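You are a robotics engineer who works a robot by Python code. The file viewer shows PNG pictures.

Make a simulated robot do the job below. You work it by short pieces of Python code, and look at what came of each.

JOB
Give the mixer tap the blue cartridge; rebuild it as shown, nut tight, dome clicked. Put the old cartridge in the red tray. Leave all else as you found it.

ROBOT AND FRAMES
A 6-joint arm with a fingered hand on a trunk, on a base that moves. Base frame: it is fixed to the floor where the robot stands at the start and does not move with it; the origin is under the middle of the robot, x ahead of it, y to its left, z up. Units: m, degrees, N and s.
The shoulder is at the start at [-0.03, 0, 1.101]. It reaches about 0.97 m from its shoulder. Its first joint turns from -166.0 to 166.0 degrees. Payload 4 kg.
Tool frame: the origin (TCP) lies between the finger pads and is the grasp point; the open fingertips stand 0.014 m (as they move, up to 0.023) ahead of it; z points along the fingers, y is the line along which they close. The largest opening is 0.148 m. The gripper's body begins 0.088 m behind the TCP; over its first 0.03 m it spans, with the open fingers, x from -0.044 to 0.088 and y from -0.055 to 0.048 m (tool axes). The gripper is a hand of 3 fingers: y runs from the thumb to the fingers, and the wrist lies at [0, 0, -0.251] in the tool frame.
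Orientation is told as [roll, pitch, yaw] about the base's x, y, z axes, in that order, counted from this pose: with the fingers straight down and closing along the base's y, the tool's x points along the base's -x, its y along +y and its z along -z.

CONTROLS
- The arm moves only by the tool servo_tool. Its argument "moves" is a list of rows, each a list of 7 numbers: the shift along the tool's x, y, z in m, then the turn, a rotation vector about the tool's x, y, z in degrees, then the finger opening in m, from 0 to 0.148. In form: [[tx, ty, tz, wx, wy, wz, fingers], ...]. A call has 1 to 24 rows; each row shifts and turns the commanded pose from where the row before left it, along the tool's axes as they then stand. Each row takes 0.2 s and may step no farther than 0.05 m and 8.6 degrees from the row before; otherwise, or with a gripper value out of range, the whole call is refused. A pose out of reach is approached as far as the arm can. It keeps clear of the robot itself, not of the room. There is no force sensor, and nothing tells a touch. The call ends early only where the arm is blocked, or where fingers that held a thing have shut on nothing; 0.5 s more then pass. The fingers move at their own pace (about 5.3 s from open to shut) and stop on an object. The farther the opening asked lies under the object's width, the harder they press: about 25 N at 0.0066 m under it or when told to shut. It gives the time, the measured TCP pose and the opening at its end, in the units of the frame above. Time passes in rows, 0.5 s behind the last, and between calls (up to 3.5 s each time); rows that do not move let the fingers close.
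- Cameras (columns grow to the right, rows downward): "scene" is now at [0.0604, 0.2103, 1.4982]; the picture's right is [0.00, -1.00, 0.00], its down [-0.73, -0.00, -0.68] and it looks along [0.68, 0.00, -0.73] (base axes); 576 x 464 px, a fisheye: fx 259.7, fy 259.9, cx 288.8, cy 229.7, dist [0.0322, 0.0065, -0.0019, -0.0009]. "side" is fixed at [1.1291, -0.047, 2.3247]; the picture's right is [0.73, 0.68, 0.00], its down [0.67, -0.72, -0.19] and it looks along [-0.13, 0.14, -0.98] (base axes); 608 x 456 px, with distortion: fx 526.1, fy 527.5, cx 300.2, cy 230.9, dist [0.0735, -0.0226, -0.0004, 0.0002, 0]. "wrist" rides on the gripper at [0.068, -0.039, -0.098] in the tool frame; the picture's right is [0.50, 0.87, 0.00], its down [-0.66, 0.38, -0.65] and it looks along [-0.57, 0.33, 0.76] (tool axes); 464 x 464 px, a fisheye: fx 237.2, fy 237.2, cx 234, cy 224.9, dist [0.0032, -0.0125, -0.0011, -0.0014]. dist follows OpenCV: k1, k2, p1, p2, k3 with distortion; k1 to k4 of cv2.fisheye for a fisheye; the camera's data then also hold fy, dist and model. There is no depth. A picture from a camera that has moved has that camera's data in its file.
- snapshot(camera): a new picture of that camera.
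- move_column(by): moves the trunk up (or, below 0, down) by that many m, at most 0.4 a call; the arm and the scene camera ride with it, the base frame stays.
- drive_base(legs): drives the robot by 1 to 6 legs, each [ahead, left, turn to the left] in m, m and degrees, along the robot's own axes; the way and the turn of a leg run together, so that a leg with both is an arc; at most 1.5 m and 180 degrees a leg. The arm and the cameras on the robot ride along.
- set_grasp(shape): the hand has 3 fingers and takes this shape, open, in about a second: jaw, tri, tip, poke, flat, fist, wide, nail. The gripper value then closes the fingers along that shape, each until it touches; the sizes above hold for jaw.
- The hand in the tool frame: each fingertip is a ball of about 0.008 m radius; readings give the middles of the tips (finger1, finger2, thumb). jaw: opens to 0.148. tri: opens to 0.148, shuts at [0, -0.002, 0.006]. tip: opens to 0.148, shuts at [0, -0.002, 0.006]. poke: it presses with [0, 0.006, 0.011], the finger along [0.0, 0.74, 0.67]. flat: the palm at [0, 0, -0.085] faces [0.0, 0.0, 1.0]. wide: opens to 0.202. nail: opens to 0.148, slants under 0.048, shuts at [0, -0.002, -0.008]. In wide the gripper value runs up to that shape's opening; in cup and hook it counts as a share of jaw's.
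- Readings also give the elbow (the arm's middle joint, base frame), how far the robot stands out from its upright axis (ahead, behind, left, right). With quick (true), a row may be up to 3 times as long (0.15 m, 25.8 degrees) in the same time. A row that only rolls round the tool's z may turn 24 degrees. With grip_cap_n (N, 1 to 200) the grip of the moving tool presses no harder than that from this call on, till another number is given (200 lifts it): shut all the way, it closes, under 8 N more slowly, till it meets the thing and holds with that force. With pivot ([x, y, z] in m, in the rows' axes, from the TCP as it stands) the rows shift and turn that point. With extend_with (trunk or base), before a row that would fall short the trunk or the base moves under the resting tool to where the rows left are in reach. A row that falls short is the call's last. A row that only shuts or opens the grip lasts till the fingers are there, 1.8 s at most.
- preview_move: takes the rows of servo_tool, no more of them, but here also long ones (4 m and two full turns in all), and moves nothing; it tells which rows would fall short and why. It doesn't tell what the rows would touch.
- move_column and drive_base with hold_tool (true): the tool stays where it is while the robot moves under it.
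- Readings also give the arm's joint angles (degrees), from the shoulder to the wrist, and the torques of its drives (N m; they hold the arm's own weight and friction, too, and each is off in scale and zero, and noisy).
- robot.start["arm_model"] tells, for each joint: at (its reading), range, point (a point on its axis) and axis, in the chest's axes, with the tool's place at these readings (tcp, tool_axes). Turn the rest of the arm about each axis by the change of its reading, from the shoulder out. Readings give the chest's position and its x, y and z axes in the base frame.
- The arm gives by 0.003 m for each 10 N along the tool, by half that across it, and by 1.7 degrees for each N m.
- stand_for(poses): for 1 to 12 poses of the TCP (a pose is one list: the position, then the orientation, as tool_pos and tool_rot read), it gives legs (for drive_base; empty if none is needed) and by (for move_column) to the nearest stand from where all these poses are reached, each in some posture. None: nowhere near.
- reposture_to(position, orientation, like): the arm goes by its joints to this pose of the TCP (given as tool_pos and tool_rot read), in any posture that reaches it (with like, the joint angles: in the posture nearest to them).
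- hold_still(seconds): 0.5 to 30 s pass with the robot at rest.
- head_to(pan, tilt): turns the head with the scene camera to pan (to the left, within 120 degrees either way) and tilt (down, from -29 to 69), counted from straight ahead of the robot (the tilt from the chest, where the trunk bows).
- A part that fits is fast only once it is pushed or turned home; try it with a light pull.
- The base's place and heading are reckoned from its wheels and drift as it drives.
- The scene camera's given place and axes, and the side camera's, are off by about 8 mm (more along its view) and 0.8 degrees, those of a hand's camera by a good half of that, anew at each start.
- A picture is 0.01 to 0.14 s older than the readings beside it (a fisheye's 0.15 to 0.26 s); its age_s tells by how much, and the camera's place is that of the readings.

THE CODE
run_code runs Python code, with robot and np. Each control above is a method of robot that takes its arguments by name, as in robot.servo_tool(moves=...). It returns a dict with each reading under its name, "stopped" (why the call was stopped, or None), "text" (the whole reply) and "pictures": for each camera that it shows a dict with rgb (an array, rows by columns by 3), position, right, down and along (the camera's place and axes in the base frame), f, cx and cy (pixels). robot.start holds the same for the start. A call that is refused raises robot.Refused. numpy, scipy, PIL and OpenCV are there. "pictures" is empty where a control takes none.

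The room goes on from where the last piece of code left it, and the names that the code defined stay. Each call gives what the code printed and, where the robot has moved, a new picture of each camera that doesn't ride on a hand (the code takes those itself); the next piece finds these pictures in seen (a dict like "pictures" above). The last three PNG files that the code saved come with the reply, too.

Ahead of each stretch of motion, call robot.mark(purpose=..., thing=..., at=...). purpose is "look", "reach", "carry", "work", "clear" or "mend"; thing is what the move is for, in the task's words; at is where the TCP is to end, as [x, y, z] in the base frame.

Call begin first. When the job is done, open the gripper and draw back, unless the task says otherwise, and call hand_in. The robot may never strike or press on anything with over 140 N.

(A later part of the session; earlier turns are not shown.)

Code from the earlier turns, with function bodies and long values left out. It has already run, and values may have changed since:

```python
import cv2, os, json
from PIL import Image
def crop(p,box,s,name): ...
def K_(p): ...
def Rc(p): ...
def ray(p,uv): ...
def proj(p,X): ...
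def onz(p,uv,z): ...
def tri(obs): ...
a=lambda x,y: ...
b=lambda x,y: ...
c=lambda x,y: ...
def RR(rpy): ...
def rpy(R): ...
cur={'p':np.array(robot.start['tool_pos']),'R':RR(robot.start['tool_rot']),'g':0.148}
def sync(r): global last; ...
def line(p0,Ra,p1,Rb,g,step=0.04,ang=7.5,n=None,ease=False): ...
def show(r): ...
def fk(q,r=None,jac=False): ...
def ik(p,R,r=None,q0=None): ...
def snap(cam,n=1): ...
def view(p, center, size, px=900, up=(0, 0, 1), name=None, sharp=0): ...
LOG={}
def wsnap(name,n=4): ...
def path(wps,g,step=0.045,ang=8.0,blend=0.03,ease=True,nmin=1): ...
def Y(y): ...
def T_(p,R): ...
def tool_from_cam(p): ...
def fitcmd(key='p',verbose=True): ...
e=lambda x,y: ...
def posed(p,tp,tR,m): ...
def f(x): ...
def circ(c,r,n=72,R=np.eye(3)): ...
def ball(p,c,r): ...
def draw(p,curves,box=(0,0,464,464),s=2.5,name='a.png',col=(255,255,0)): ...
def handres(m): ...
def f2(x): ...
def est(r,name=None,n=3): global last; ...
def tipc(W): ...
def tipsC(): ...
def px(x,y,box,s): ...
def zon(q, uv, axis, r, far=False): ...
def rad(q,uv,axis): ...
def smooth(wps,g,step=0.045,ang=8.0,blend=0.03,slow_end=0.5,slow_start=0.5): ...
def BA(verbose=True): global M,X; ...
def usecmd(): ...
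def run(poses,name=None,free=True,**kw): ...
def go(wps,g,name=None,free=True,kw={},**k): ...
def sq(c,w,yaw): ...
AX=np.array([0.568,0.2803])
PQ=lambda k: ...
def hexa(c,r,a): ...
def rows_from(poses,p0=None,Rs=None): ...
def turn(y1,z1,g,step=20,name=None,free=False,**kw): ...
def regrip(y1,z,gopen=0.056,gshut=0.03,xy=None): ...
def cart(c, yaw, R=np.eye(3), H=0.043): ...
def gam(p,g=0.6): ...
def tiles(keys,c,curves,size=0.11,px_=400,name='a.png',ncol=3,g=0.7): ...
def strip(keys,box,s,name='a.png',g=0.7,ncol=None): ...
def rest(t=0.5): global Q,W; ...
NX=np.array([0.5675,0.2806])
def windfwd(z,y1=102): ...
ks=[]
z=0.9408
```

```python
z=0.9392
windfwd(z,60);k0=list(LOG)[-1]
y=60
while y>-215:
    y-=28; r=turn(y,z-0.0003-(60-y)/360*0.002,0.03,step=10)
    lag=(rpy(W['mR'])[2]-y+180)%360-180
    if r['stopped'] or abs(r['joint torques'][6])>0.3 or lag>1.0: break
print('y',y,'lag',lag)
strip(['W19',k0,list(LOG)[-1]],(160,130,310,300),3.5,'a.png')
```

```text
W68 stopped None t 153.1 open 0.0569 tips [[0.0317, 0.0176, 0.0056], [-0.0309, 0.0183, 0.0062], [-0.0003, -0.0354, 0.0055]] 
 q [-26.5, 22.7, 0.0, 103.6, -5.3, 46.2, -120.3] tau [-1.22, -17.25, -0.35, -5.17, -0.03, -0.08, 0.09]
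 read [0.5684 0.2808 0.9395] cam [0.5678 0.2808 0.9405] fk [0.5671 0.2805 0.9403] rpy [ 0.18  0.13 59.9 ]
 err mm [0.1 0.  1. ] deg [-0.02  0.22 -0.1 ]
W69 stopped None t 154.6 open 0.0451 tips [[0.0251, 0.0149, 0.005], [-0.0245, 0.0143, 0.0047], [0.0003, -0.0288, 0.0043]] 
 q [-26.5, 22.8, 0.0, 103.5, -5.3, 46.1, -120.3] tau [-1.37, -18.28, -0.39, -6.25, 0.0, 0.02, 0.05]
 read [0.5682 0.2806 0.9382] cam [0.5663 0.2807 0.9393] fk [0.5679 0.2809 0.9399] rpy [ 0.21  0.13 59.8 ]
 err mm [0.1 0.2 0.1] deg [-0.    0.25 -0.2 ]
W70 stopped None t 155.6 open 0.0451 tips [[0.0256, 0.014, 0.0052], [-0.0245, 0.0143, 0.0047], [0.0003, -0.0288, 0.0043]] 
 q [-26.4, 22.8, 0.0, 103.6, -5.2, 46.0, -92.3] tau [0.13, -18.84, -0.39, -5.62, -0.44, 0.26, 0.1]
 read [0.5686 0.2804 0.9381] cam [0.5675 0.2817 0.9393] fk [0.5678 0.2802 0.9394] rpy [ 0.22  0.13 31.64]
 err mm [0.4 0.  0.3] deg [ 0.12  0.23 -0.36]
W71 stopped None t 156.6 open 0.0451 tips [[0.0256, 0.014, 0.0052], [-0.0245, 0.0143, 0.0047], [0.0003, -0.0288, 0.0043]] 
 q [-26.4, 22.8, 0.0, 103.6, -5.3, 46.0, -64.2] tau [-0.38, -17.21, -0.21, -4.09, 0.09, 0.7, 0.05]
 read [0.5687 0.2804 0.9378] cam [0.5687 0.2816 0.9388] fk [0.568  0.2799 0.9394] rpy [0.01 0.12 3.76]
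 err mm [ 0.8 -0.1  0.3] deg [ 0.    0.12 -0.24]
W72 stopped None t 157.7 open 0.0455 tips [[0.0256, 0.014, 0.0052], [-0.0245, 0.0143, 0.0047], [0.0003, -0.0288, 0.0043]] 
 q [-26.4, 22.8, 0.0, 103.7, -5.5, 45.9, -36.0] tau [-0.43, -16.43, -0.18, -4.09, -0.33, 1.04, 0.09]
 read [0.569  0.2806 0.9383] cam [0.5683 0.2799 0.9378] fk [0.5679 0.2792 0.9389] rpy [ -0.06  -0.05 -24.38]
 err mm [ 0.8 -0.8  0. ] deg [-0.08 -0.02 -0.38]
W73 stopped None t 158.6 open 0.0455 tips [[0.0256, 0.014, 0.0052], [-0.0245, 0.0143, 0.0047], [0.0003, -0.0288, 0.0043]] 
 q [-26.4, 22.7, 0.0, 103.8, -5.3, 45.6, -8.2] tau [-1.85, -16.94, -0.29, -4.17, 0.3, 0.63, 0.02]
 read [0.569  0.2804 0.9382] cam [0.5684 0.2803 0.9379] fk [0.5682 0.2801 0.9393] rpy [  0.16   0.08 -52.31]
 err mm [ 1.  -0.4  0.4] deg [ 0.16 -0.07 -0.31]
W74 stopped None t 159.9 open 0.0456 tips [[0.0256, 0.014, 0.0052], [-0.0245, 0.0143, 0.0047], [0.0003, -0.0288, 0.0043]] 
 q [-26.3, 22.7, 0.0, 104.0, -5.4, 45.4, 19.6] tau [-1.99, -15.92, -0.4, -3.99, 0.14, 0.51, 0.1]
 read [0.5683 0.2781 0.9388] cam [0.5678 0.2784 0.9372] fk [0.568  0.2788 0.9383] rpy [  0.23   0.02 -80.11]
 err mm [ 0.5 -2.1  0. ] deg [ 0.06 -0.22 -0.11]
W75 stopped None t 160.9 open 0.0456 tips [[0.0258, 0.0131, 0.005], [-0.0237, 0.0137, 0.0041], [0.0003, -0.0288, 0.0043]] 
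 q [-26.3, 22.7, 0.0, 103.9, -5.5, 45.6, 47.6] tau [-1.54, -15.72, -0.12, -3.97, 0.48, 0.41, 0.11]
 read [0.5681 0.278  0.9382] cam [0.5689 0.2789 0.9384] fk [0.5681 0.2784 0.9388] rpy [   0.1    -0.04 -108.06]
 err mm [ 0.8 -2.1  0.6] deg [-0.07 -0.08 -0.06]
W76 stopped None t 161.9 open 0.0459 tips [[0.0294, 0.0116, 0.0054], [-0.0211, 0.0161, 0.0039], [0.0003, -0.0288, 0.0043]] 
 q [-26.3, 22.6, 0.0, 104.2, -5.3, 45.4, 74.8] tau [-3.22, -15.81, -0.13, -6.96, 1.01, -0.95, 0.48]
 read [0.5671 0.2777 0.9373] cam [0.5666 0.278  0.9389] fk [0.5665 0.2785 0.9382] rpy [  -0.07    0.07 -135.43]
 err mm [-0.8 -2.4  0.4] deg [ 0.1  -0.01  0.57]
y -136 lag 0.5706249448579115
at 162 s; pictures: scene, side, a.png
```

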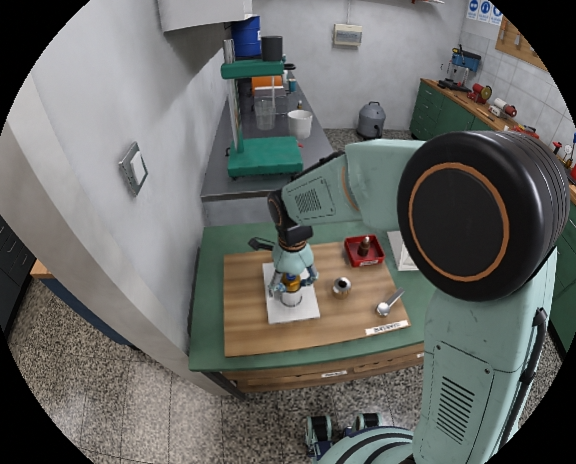

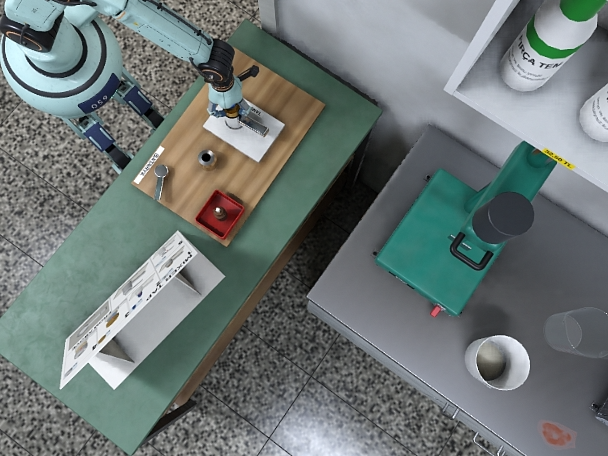

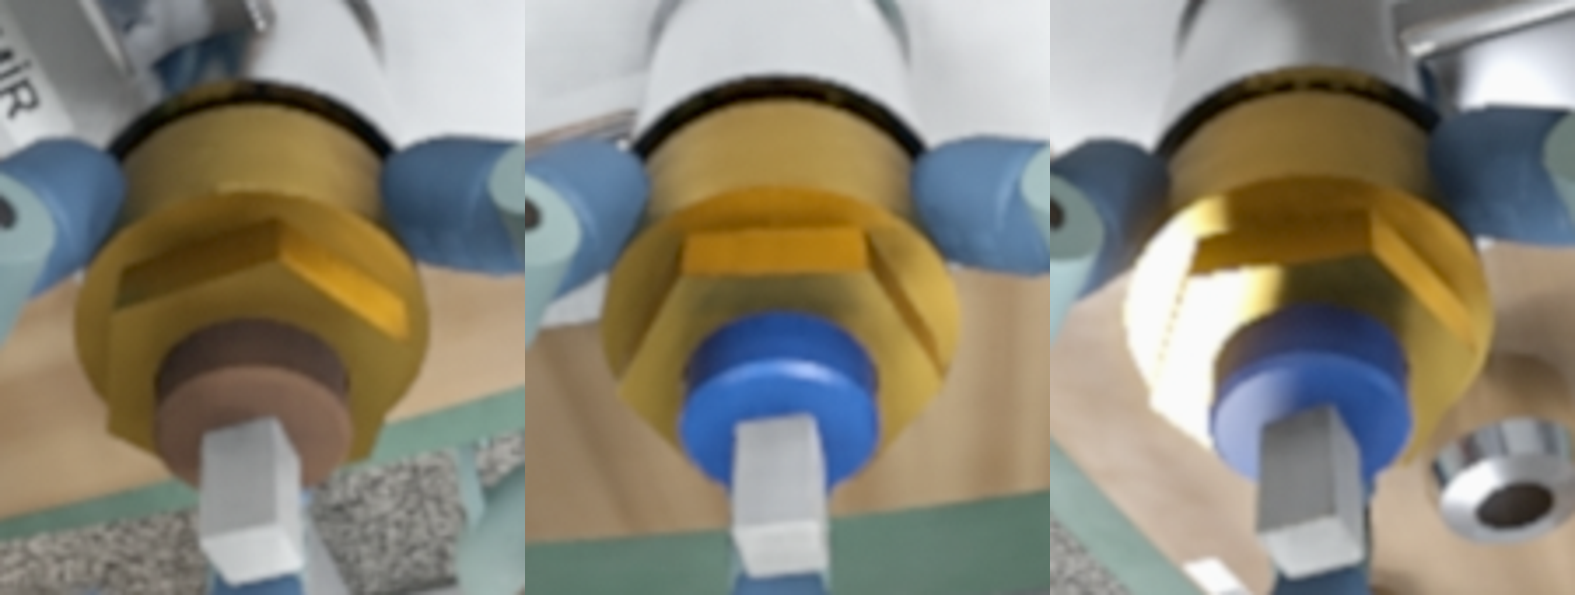

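```python
r=turn(-146,0.9378,0.03,step=5)
strip(['W75','W76',list(LOG)[-1]],(130,130,340,300),2.6,'a.png',g=1)
crop(W,(0,60,464,400),2.5,'b.png')
```

```text
W77 stopped None t 162.8 open 0.0462 tips [[0.0267, 0.0096, 0.004], [-0.0227, 0.0172, 0.0048], [0.0003, -0.0288, 0.0043]] 
 q [-26.5, 22.9, 0.0, 103.7, -5.8, 45.9, 85.4] tau [-2.69, -16.09, -0.14, -4.55, 1.01, 0.5, 0.61]
 read [0.5689 0.2793 0.9379] cam [0.5681 0.2788 0.9371] fk [0.5676 0.2792 0.9381] rpy [   0.2    -0.32 -145.49]
 err mm [ 0.5 -1.5  0. ] deg [-0.35  0.15  0.51]
at 163 s; pictures: scene, side, a.png, b.png
```

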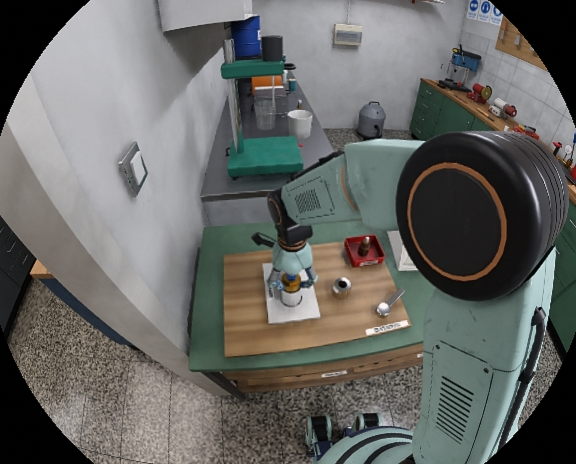

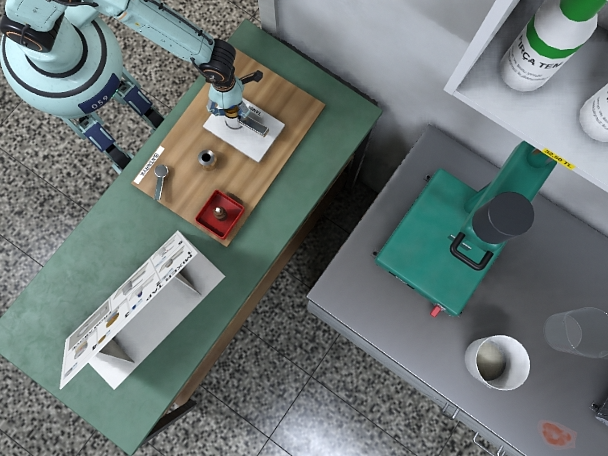

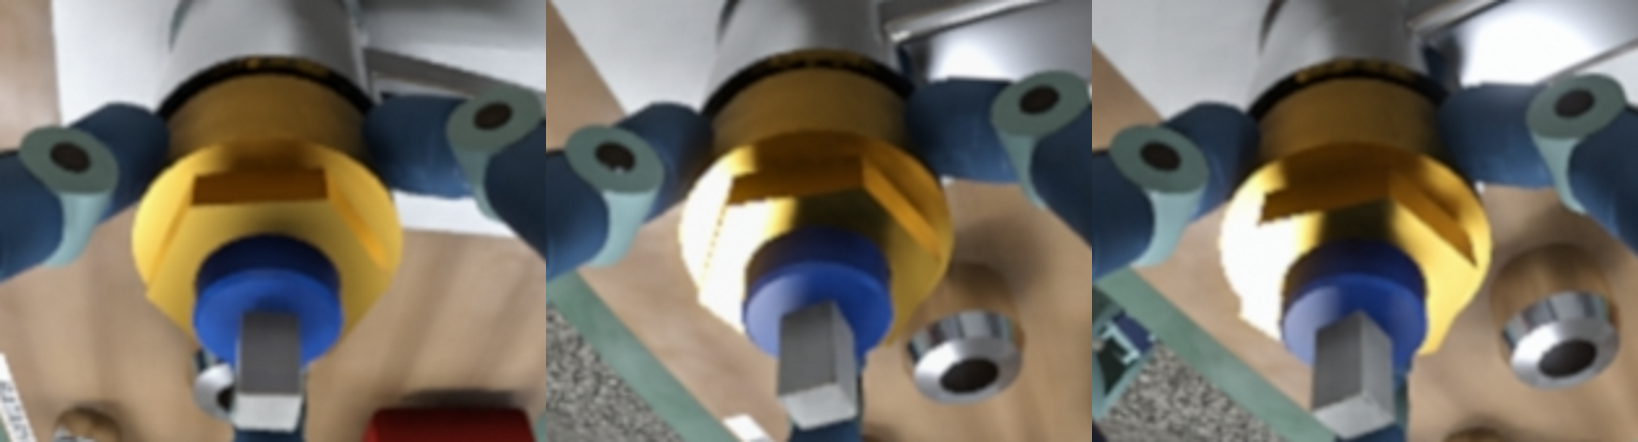

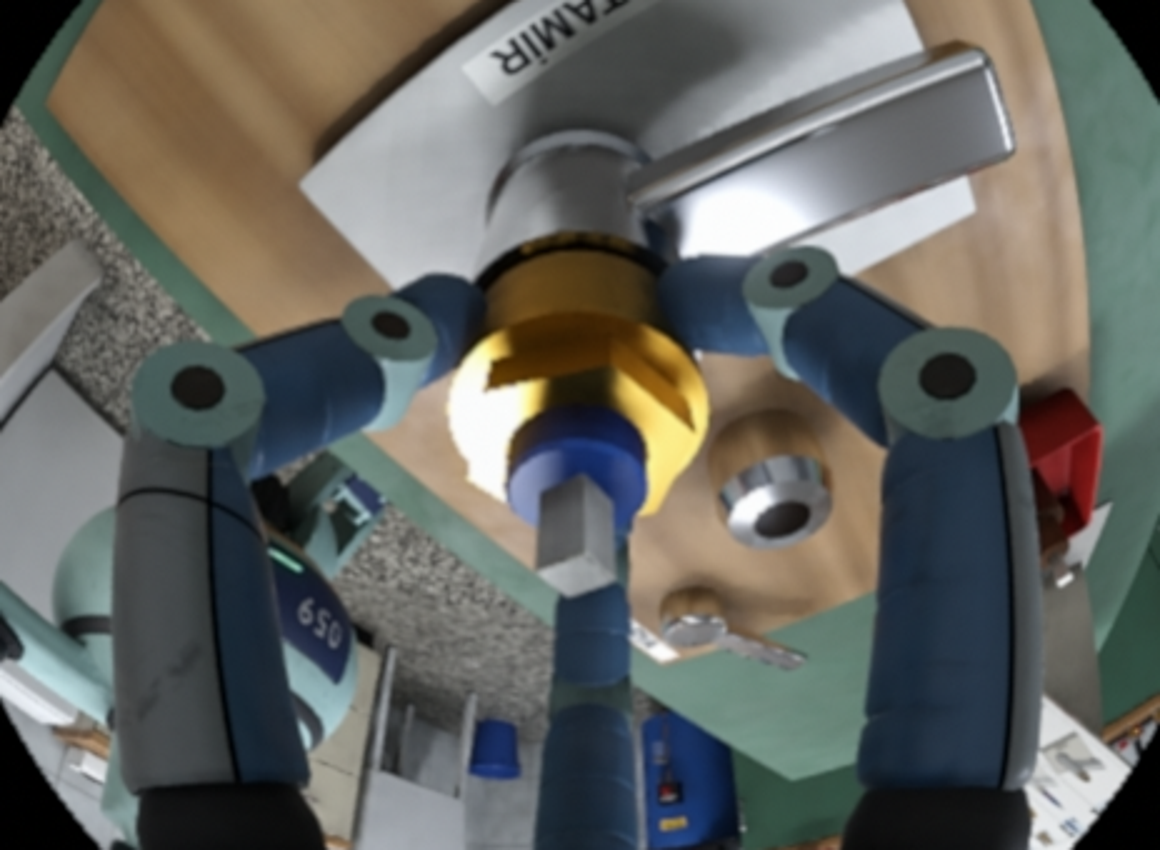

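```python
def top(k,z,c=None,half=0.03,n=480):
    q=PQ(k);c=AX if c is None else c
    u,v=np.meshgrid(np.linspace(-half,half,n),np.linspace(half,-half,n))
    uv=proj(q,np.c_[c[0]+u.ravel(),c[1]+v.ravel(),np.full(n*n,z)]).reshape(n,n,2).astype(np.float32)
    return cv2.remap(gam(q,0.8)['rgb'],uv[...,0],uv[...,1],cv2.INTER_CUBIC)
B=(130,130,340,300)
for k,i,(u,v) in (('W75',0,((190,205),(328,196))),('W76',1,((729,205),(862,186))),('W77',2,((1260,222),(1390,199)))):
    P_=onz(PQ(k),[px(u[0]-546*i,u[1],B,2.6),px(v[0]-546*i,v[1],B,2.6)],0.953);d=P_[1]-P_[0];print(k,np.degrees(np.arctan2(d[1],d[0])),np.linalg.norm(d))
Image.fromarray(np.vstack([np.hstack([top(k,0.953) for k in ('W19','W75')]),np.hstack([top(k,0.953) for k in ('W76','W77')])])).save('a.png')
```

```text
W75 16.301003211921685 0.021481906500724755
W76 -5.723066339192884 0.020793471676334503
W77 -13.329131301124091 0.020885394927604963
at 163 s; pictures: a.png
```

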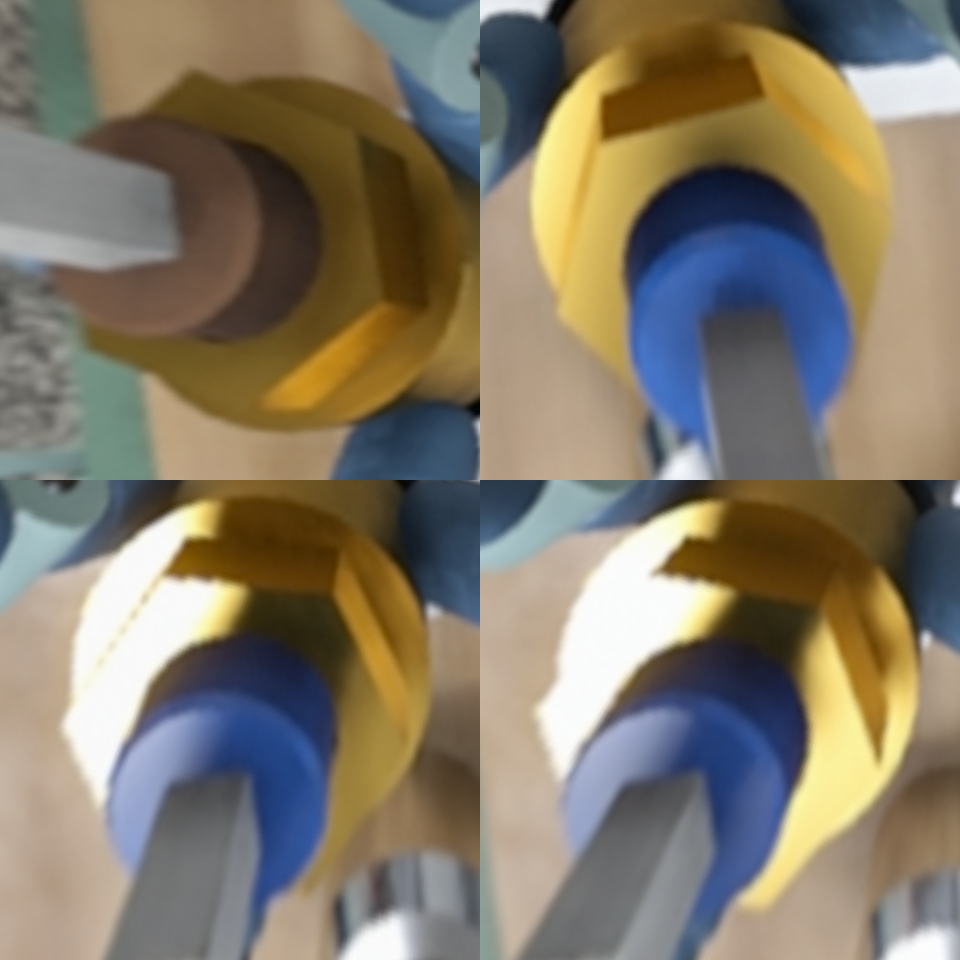

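```python
usecmd();p=np.r_[NX,0.9377]
r=run([(p,Y(y),0.03) for y in (-150,-154,-158,-158.3)],free=False);cur['yaw']=-158.3
Image.fromarray(np.hstack([top(k,0.953) for k in ('W19','W77',list(LOG)[-1])])).save('a.png')
crop(W,(0,60,464,400),2.5,'b.png')
```

```text
W78 stopped None t 164.1 open 0.043 tips [[0.0263, 0.0151, 0.0045], [-0.0261, -0.0105, -0.0019], [-0.0003, -0.0238, 0.0022]] 
 q [-26.8, 22.9, 0.0, 103.8, -5.8, 45.4, 97.6] tau [6.48, -17.36, -0.13, -3.43, -2.06, 1.69, 0.42]
 read [0.5679 0.2848 0.9366] cam [0.5663 0.2842 0.9352] fk [0.5676 0.2824 0.9378] rpy [   0.27    0.12 -157.37]
 err mm [-0.1  2.8 -0.8] deg [-0.2  -0.21  0.93]
at 164 s; pictures: scene, side, a.png, b.png
```

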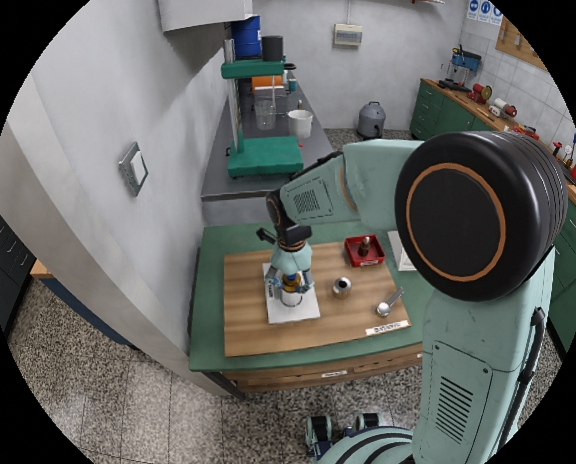

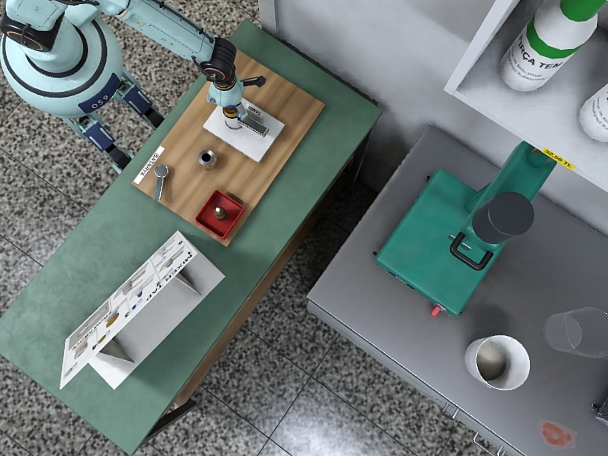

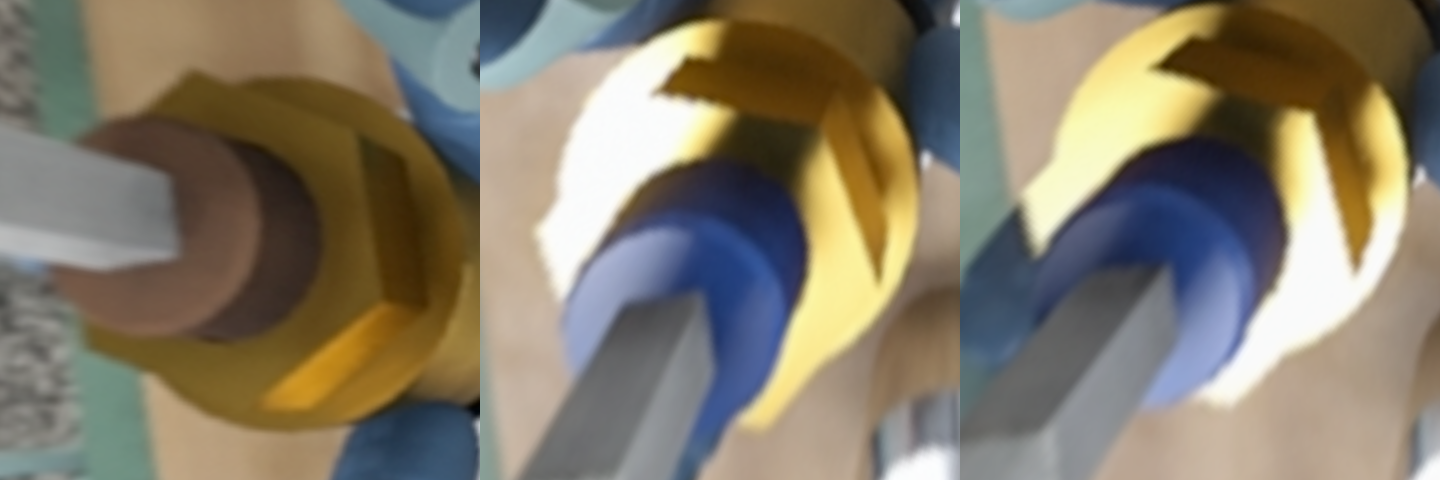

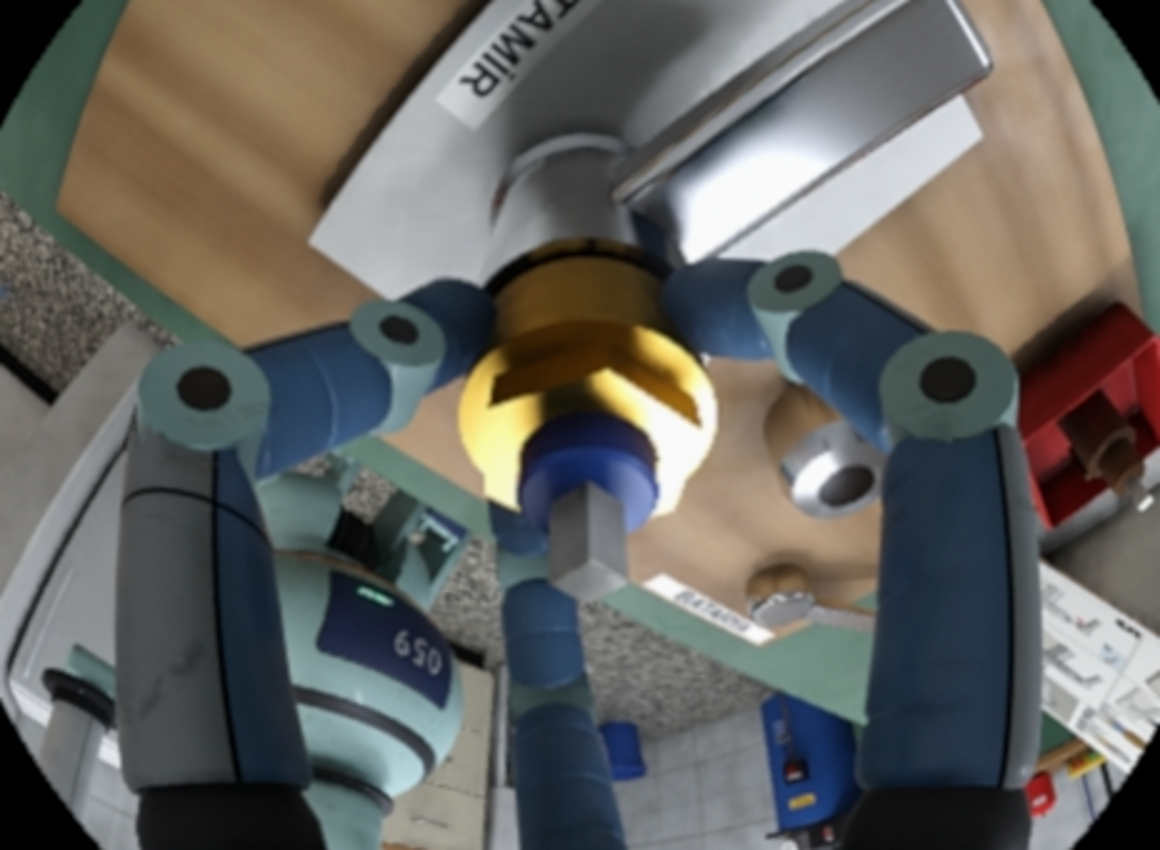

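```python
robot.mark(purpose='mend',thing='nut',at=[*NX,0.938])
p=np.r_[NX,0.938]
r=run([(np.r_[NX,0.9377],Y(-158.3),0.056)]);k0=list(LOG)[-1]
Image.fromarray(np.hstack([top(k,0.953) for k in ('W19','W78',k0)])).save('a.png')
crop(W,(0,60,464,400),2.5,'b.png')
```

```text
W79 stopped None t 165.4 open 0.0568 tips [[0.0304, 0.0186, 0.006], [-0.0312, 0.0162, 0.0054], [-0.0004, -0.0361, 0.0056]] 
 q [-26.5, 22.9, 0.0, 103.9, -5.7, 45.7, 98.2] tau [-1.61, -17.05, -0.18, -5.57, -0.05, -0.12, 0.03]
 read [0.567  0.2795 0.9366] cam [0.568  0.2786 0.9365] fk [0.5667 0.2792 0.9372] rpy [   0.28   -0.1  -158.28]
 err mm [-0.4 -1.5 -0.8] deg [-0.29 -0.01  0.02]
at 165 s; pictures: scene, side, a.png, b.png
```

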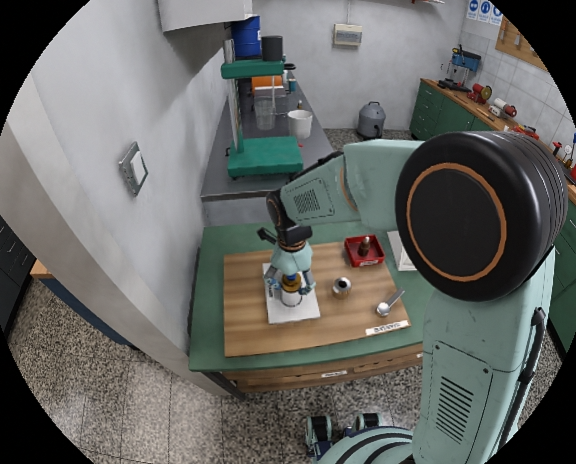

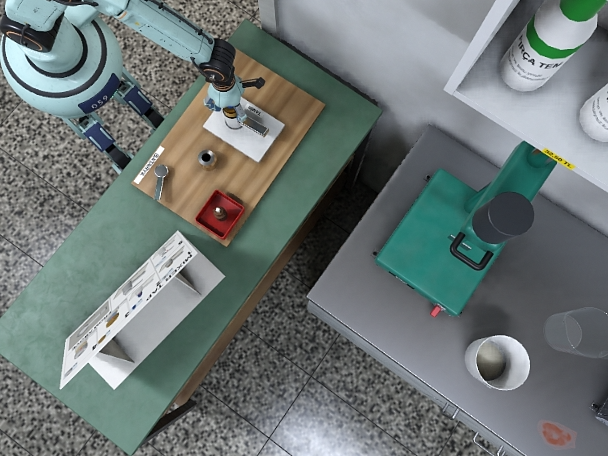

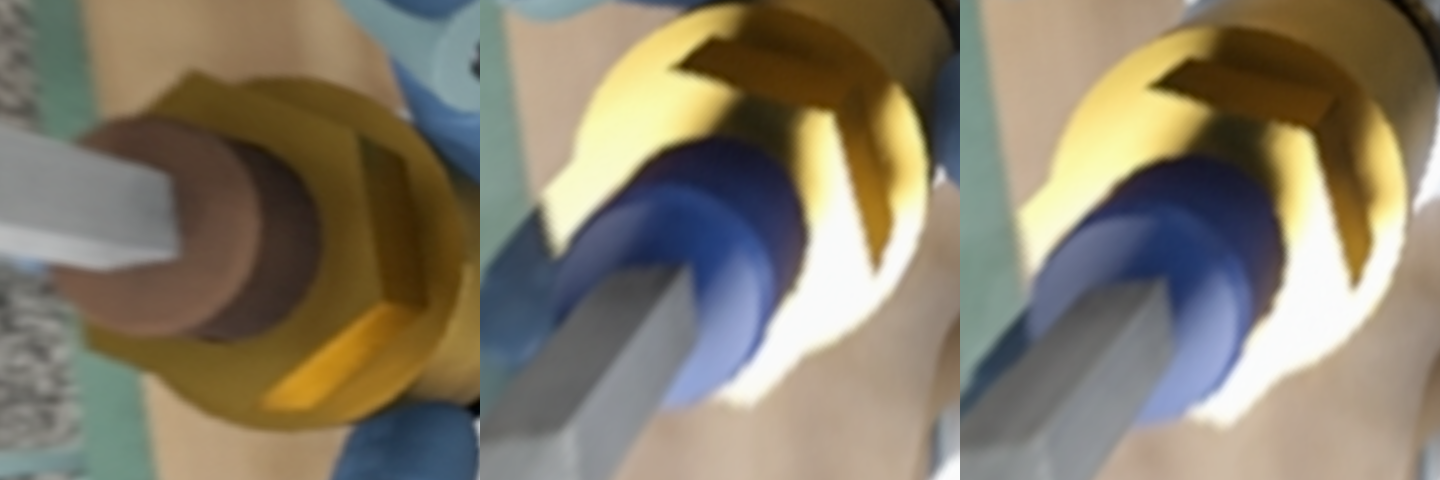

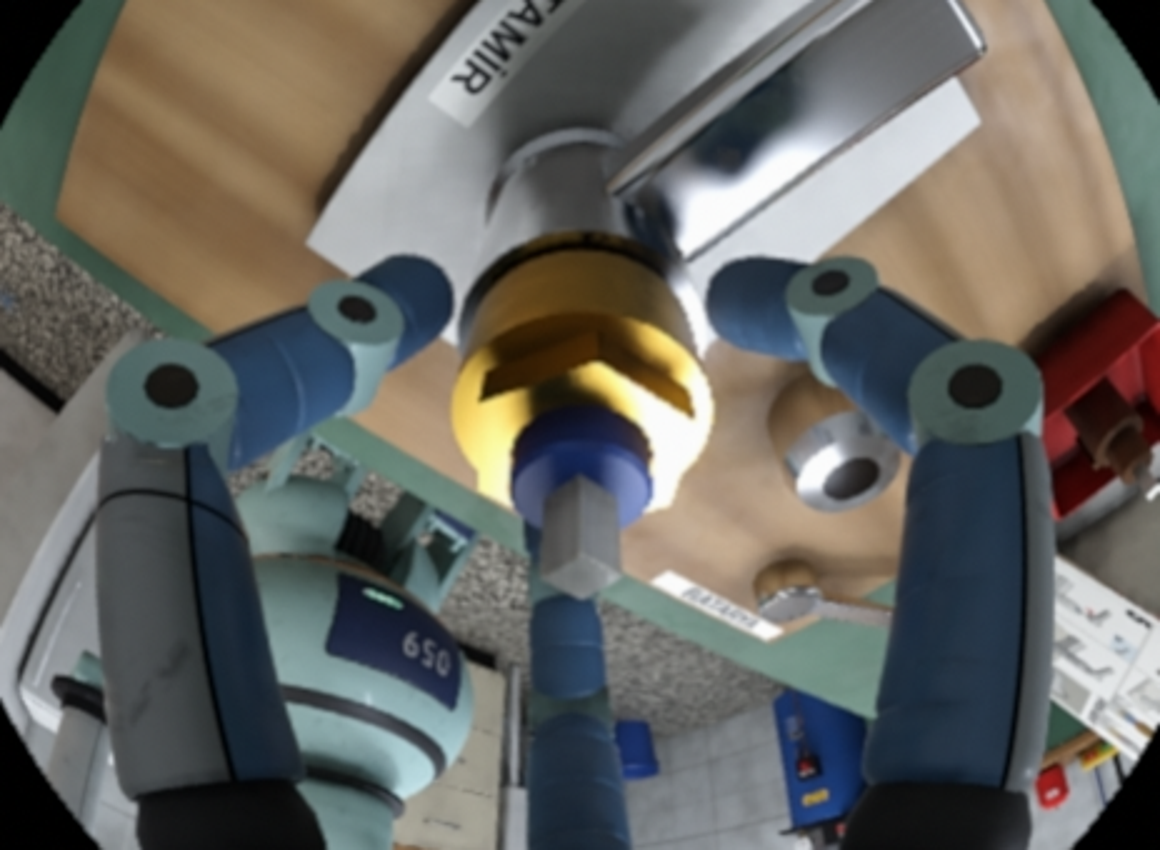

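```python
p=np.r_[NX,0.9377]
r=run([(p,Y(-158.3),0.03)],free=False)
robot.mark(purpose='work',thing='nut',at=p.tolist())
r=run([(p,Y(y),0.03) for y in (-161.5,-165,-168,-168.3)],free=False);cur['yaw']=-168.3
Image.fromarray(np.hstack([top(k,0.953) for k in ('W19','W79',list(LOG)[-1])])).save('a.png')
crop(W,(0,60,464,400),2.5,'b.png')
```

```text
W80 stopped None t 166.8 open 0.0448 tips [[0.0249, 0.0152, 0.0043], [-0.0243, 0.0142, 0.0053], [0.0001, -0.0286, 0.004]] 
 q [-26.5, 22.9, 0.0, 103.9, -5.7, 45.6, 98.2] tau [-1.72, -19.97, -0.24, -7.21, -0.16, 0.08, 0.05]
 read [0.5682 0.2793 0.9368] cam [0.5672 0.2797 0.9361] fk [0.567  0.2794 0.9372] rpy [   0.24   -0.1  -158.31]
 err mm [-0.1 -1.1 -0.9] deg [-0.26  0.01 -0.01]
W81 stopped None t 167.9 open 0.0445 tips [[0.0285, 0.0119, 0.0057], [-0.0212, 0.016, 0.0043], [-0.0005, -0.0291, 0.0048]] 
 q [-26.5, 22.8, 0.0, 104.2, -5.8, 45.4, 107.7] tau [0.2, -20.97, -0.33, -9.42, -0.2, -1.43, 0.58]
 read [0.566  0.2794 0.9358] cam [0.5657 0.2804 0.9365] fk [0.566  0.2787 0.9366] rpy [   0.31    0.01 -167.76]
 err mm [-1.6 -1.3 -1.3] deg [-0.3  -0.07  0.54]
at 168 s; pictures: scene, side, a.png, b.png
```

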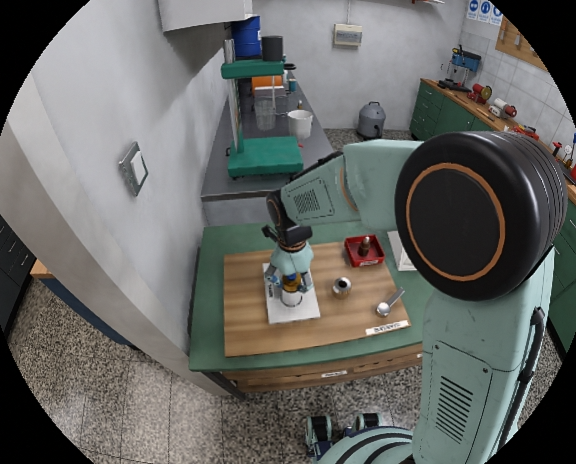

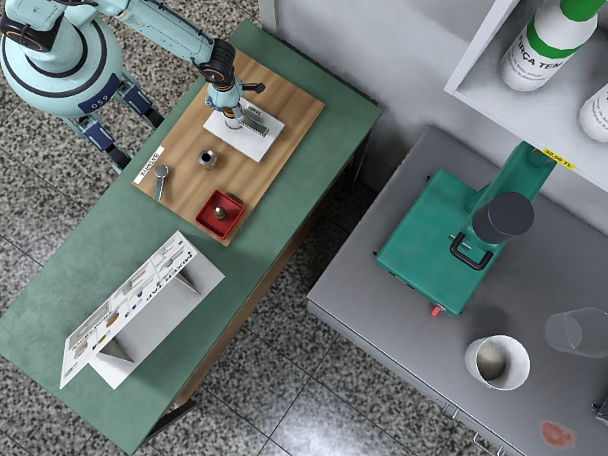

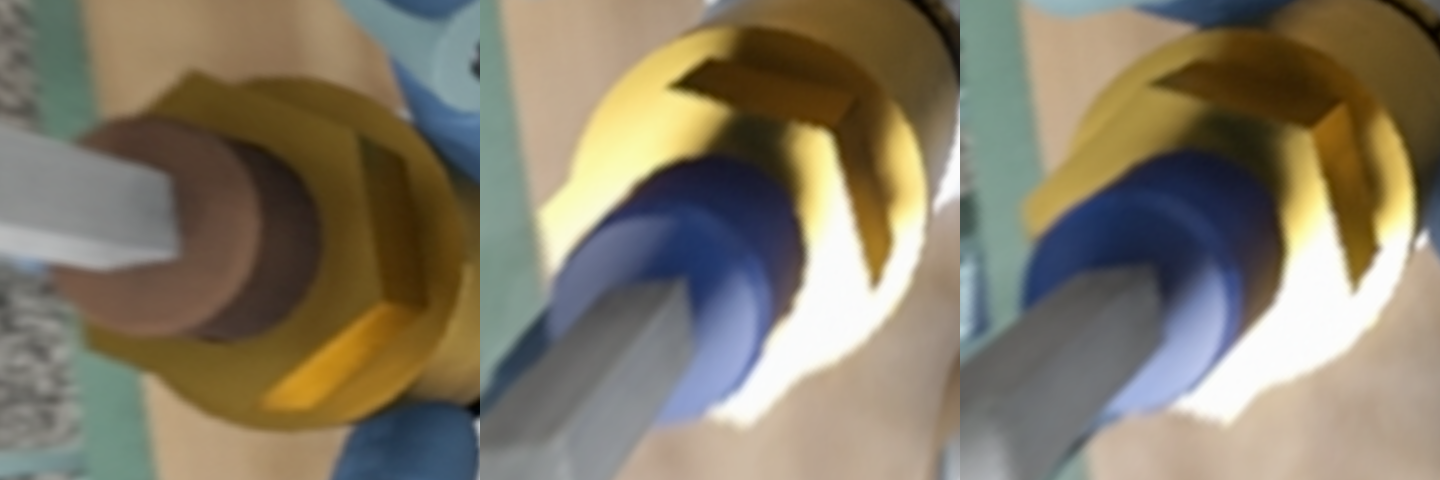

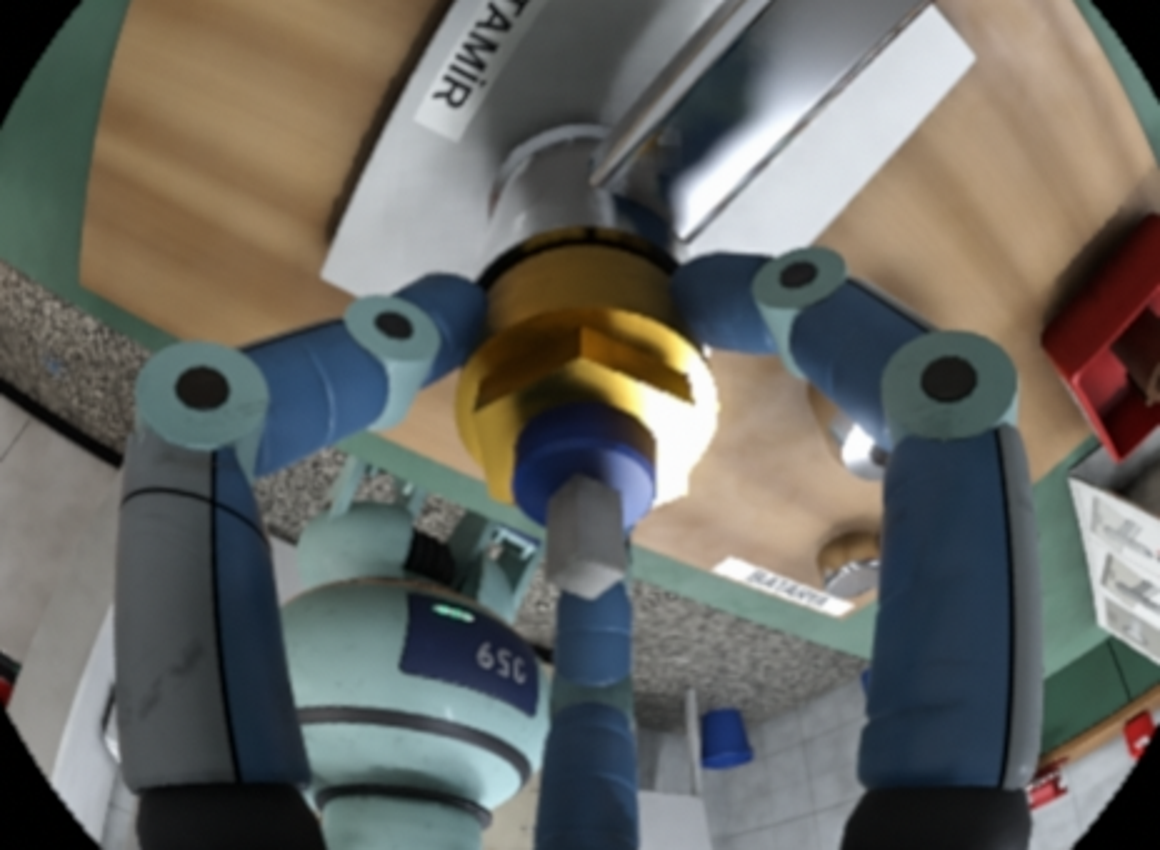

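```python
u=np.array([np.cos(np.radians(8)),np.sin(np.radians(8)),0]);p=np.r_[NX,0.9372]
r=run([(p+u*d,Y(y),0.03) for y,d in ((-170.5,0.0008),(-173,0.0016),(-175.3,0.0022),(-175.5,0.0022))],free=False);cur['yaw']=-175.5
Image.fromarray(np.hstack([top(k,0.953) for k in ('W19','W81',list(LOG)[-1])])).save('a.png')
crop(W,(0,60,464,400),2.5,'b.png')
```

```text
W82 stopped None t 169.1 open 0.0446 tips [[0.024, 0.0095, 0.0039], [-0.0232, 0.0175, 0.0057], [-0.0005, -0.0291, 0.0048]] 
 q [-26.2, 23.3, 0.0, 103.3, -5.4, 45.8, 114.2] tau [-0.63, -19.47, -0.12, -7.69, 0.18, -0.83, 0.59]
 read [0.5698 0.2796 0.9363] cam [0.5697 0.2807 0.9353] fk [0.5702 0.279  0.9364] rpy [   0.09   -0.13 -174.81]
 err mm [ 0.3 -1.3 -1.1] deg [-0.1   0.12  0.69]
at 169 s; pictures: scene, side, a.png, b.png
```

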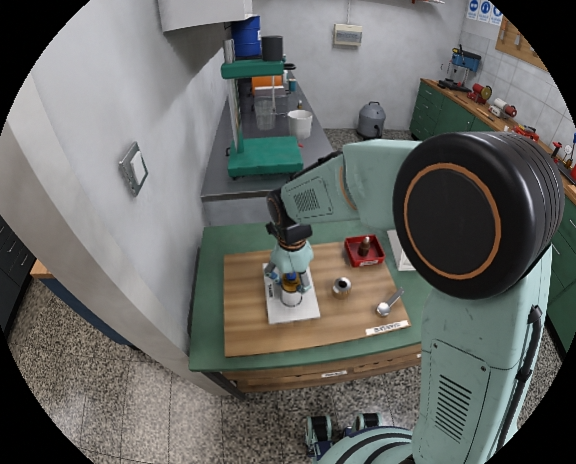

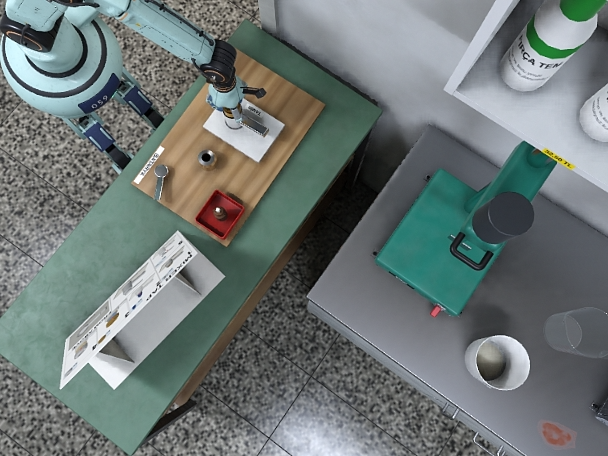

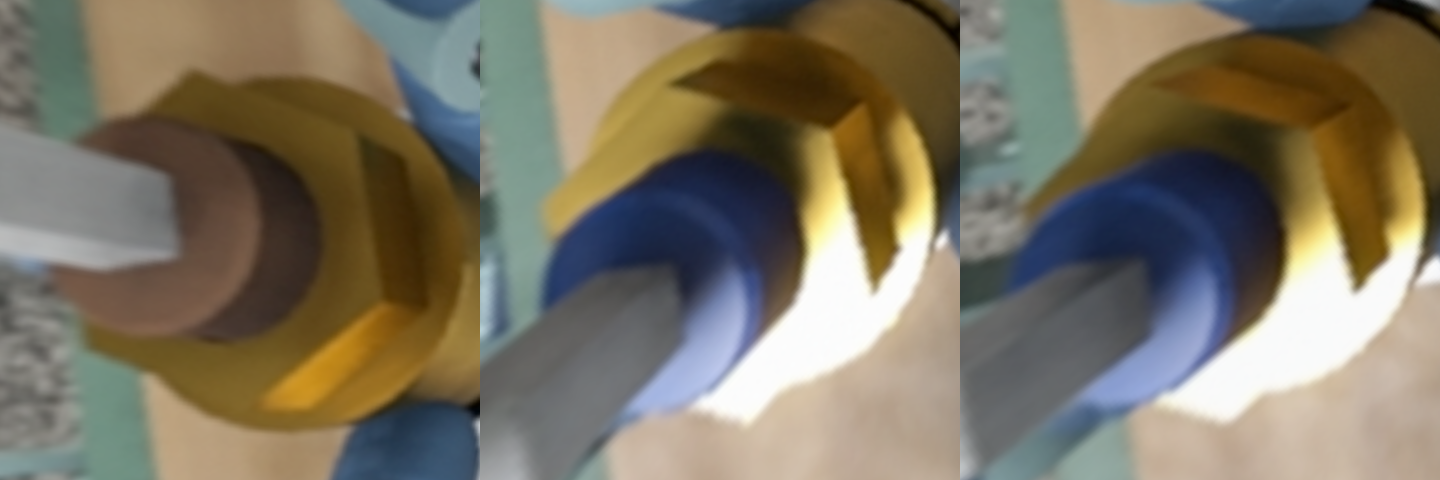

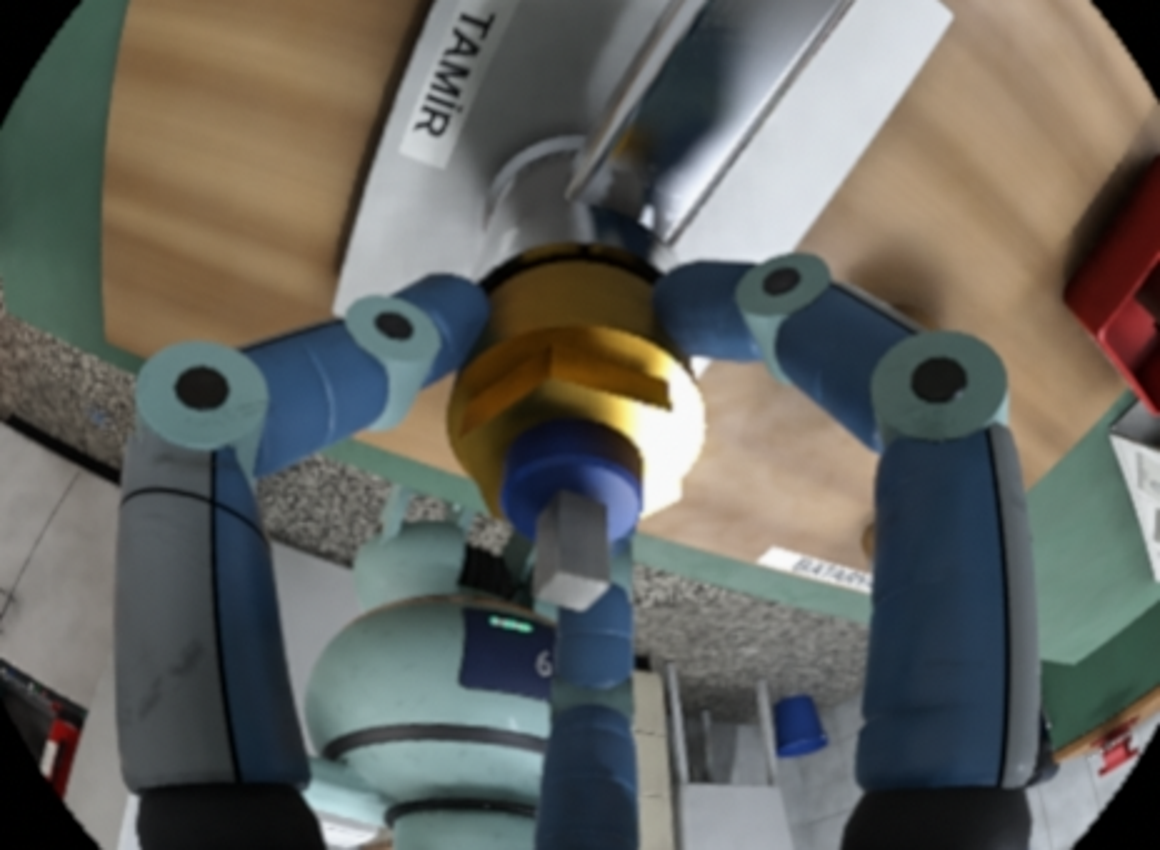

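```python
usecmd();p0=cur['p'].copy();p=np.r_[NX,0.9595]
robot.mark(purpose='work',thing='nut',at=p.tolist())
ps=[(p0,Y(-175.5),0.056)]+[(p0+(p-p0)*t,Y(-175.5+27.5*t),0.056) for t in (0.25,0.5,0.75,0.98,1)]
r=run(ps);cur['yaw']=-148
draw(gam(Q,0.8),tipsC()+[hexa([*AX,0.953],0.0208,-15),circ([*AX,0.9455],0.024)],(110,110,360,320),4.5,'a.png');print(tipc(W))
```

```text
W83 stopped None t 171.8 open 0.0561 tips [[0.0312, 0.0179, 0.0064], [-0.0311, 0.0181, 0.0062], [0.0002, -0.0356, 0.0055]] 
 q [-26.6, 21.1, 0.0, 102.7, -5.1, 48.7, 87.7] tau [-1.29, -16.9, -0.19, -5.52, -0.01, -0.16, 0.07]
 read [0.5682 0.2804 0.9578] cam [0.5677 0.2805 0.9574] fk [0.5675 0.2802 0.9586] rpy [  -0.09   -0.2  -148.31]
 err mm [ 0.2 -0.3 -1.4] deg [-0.03  0.22 -0.31]
(array([0.5678, 0.2801]), np.float64(0.03585110076356519), array([0.9516, 0.952 , 0.9527]))
at 172 s; pictures: scene, side, a.png
```

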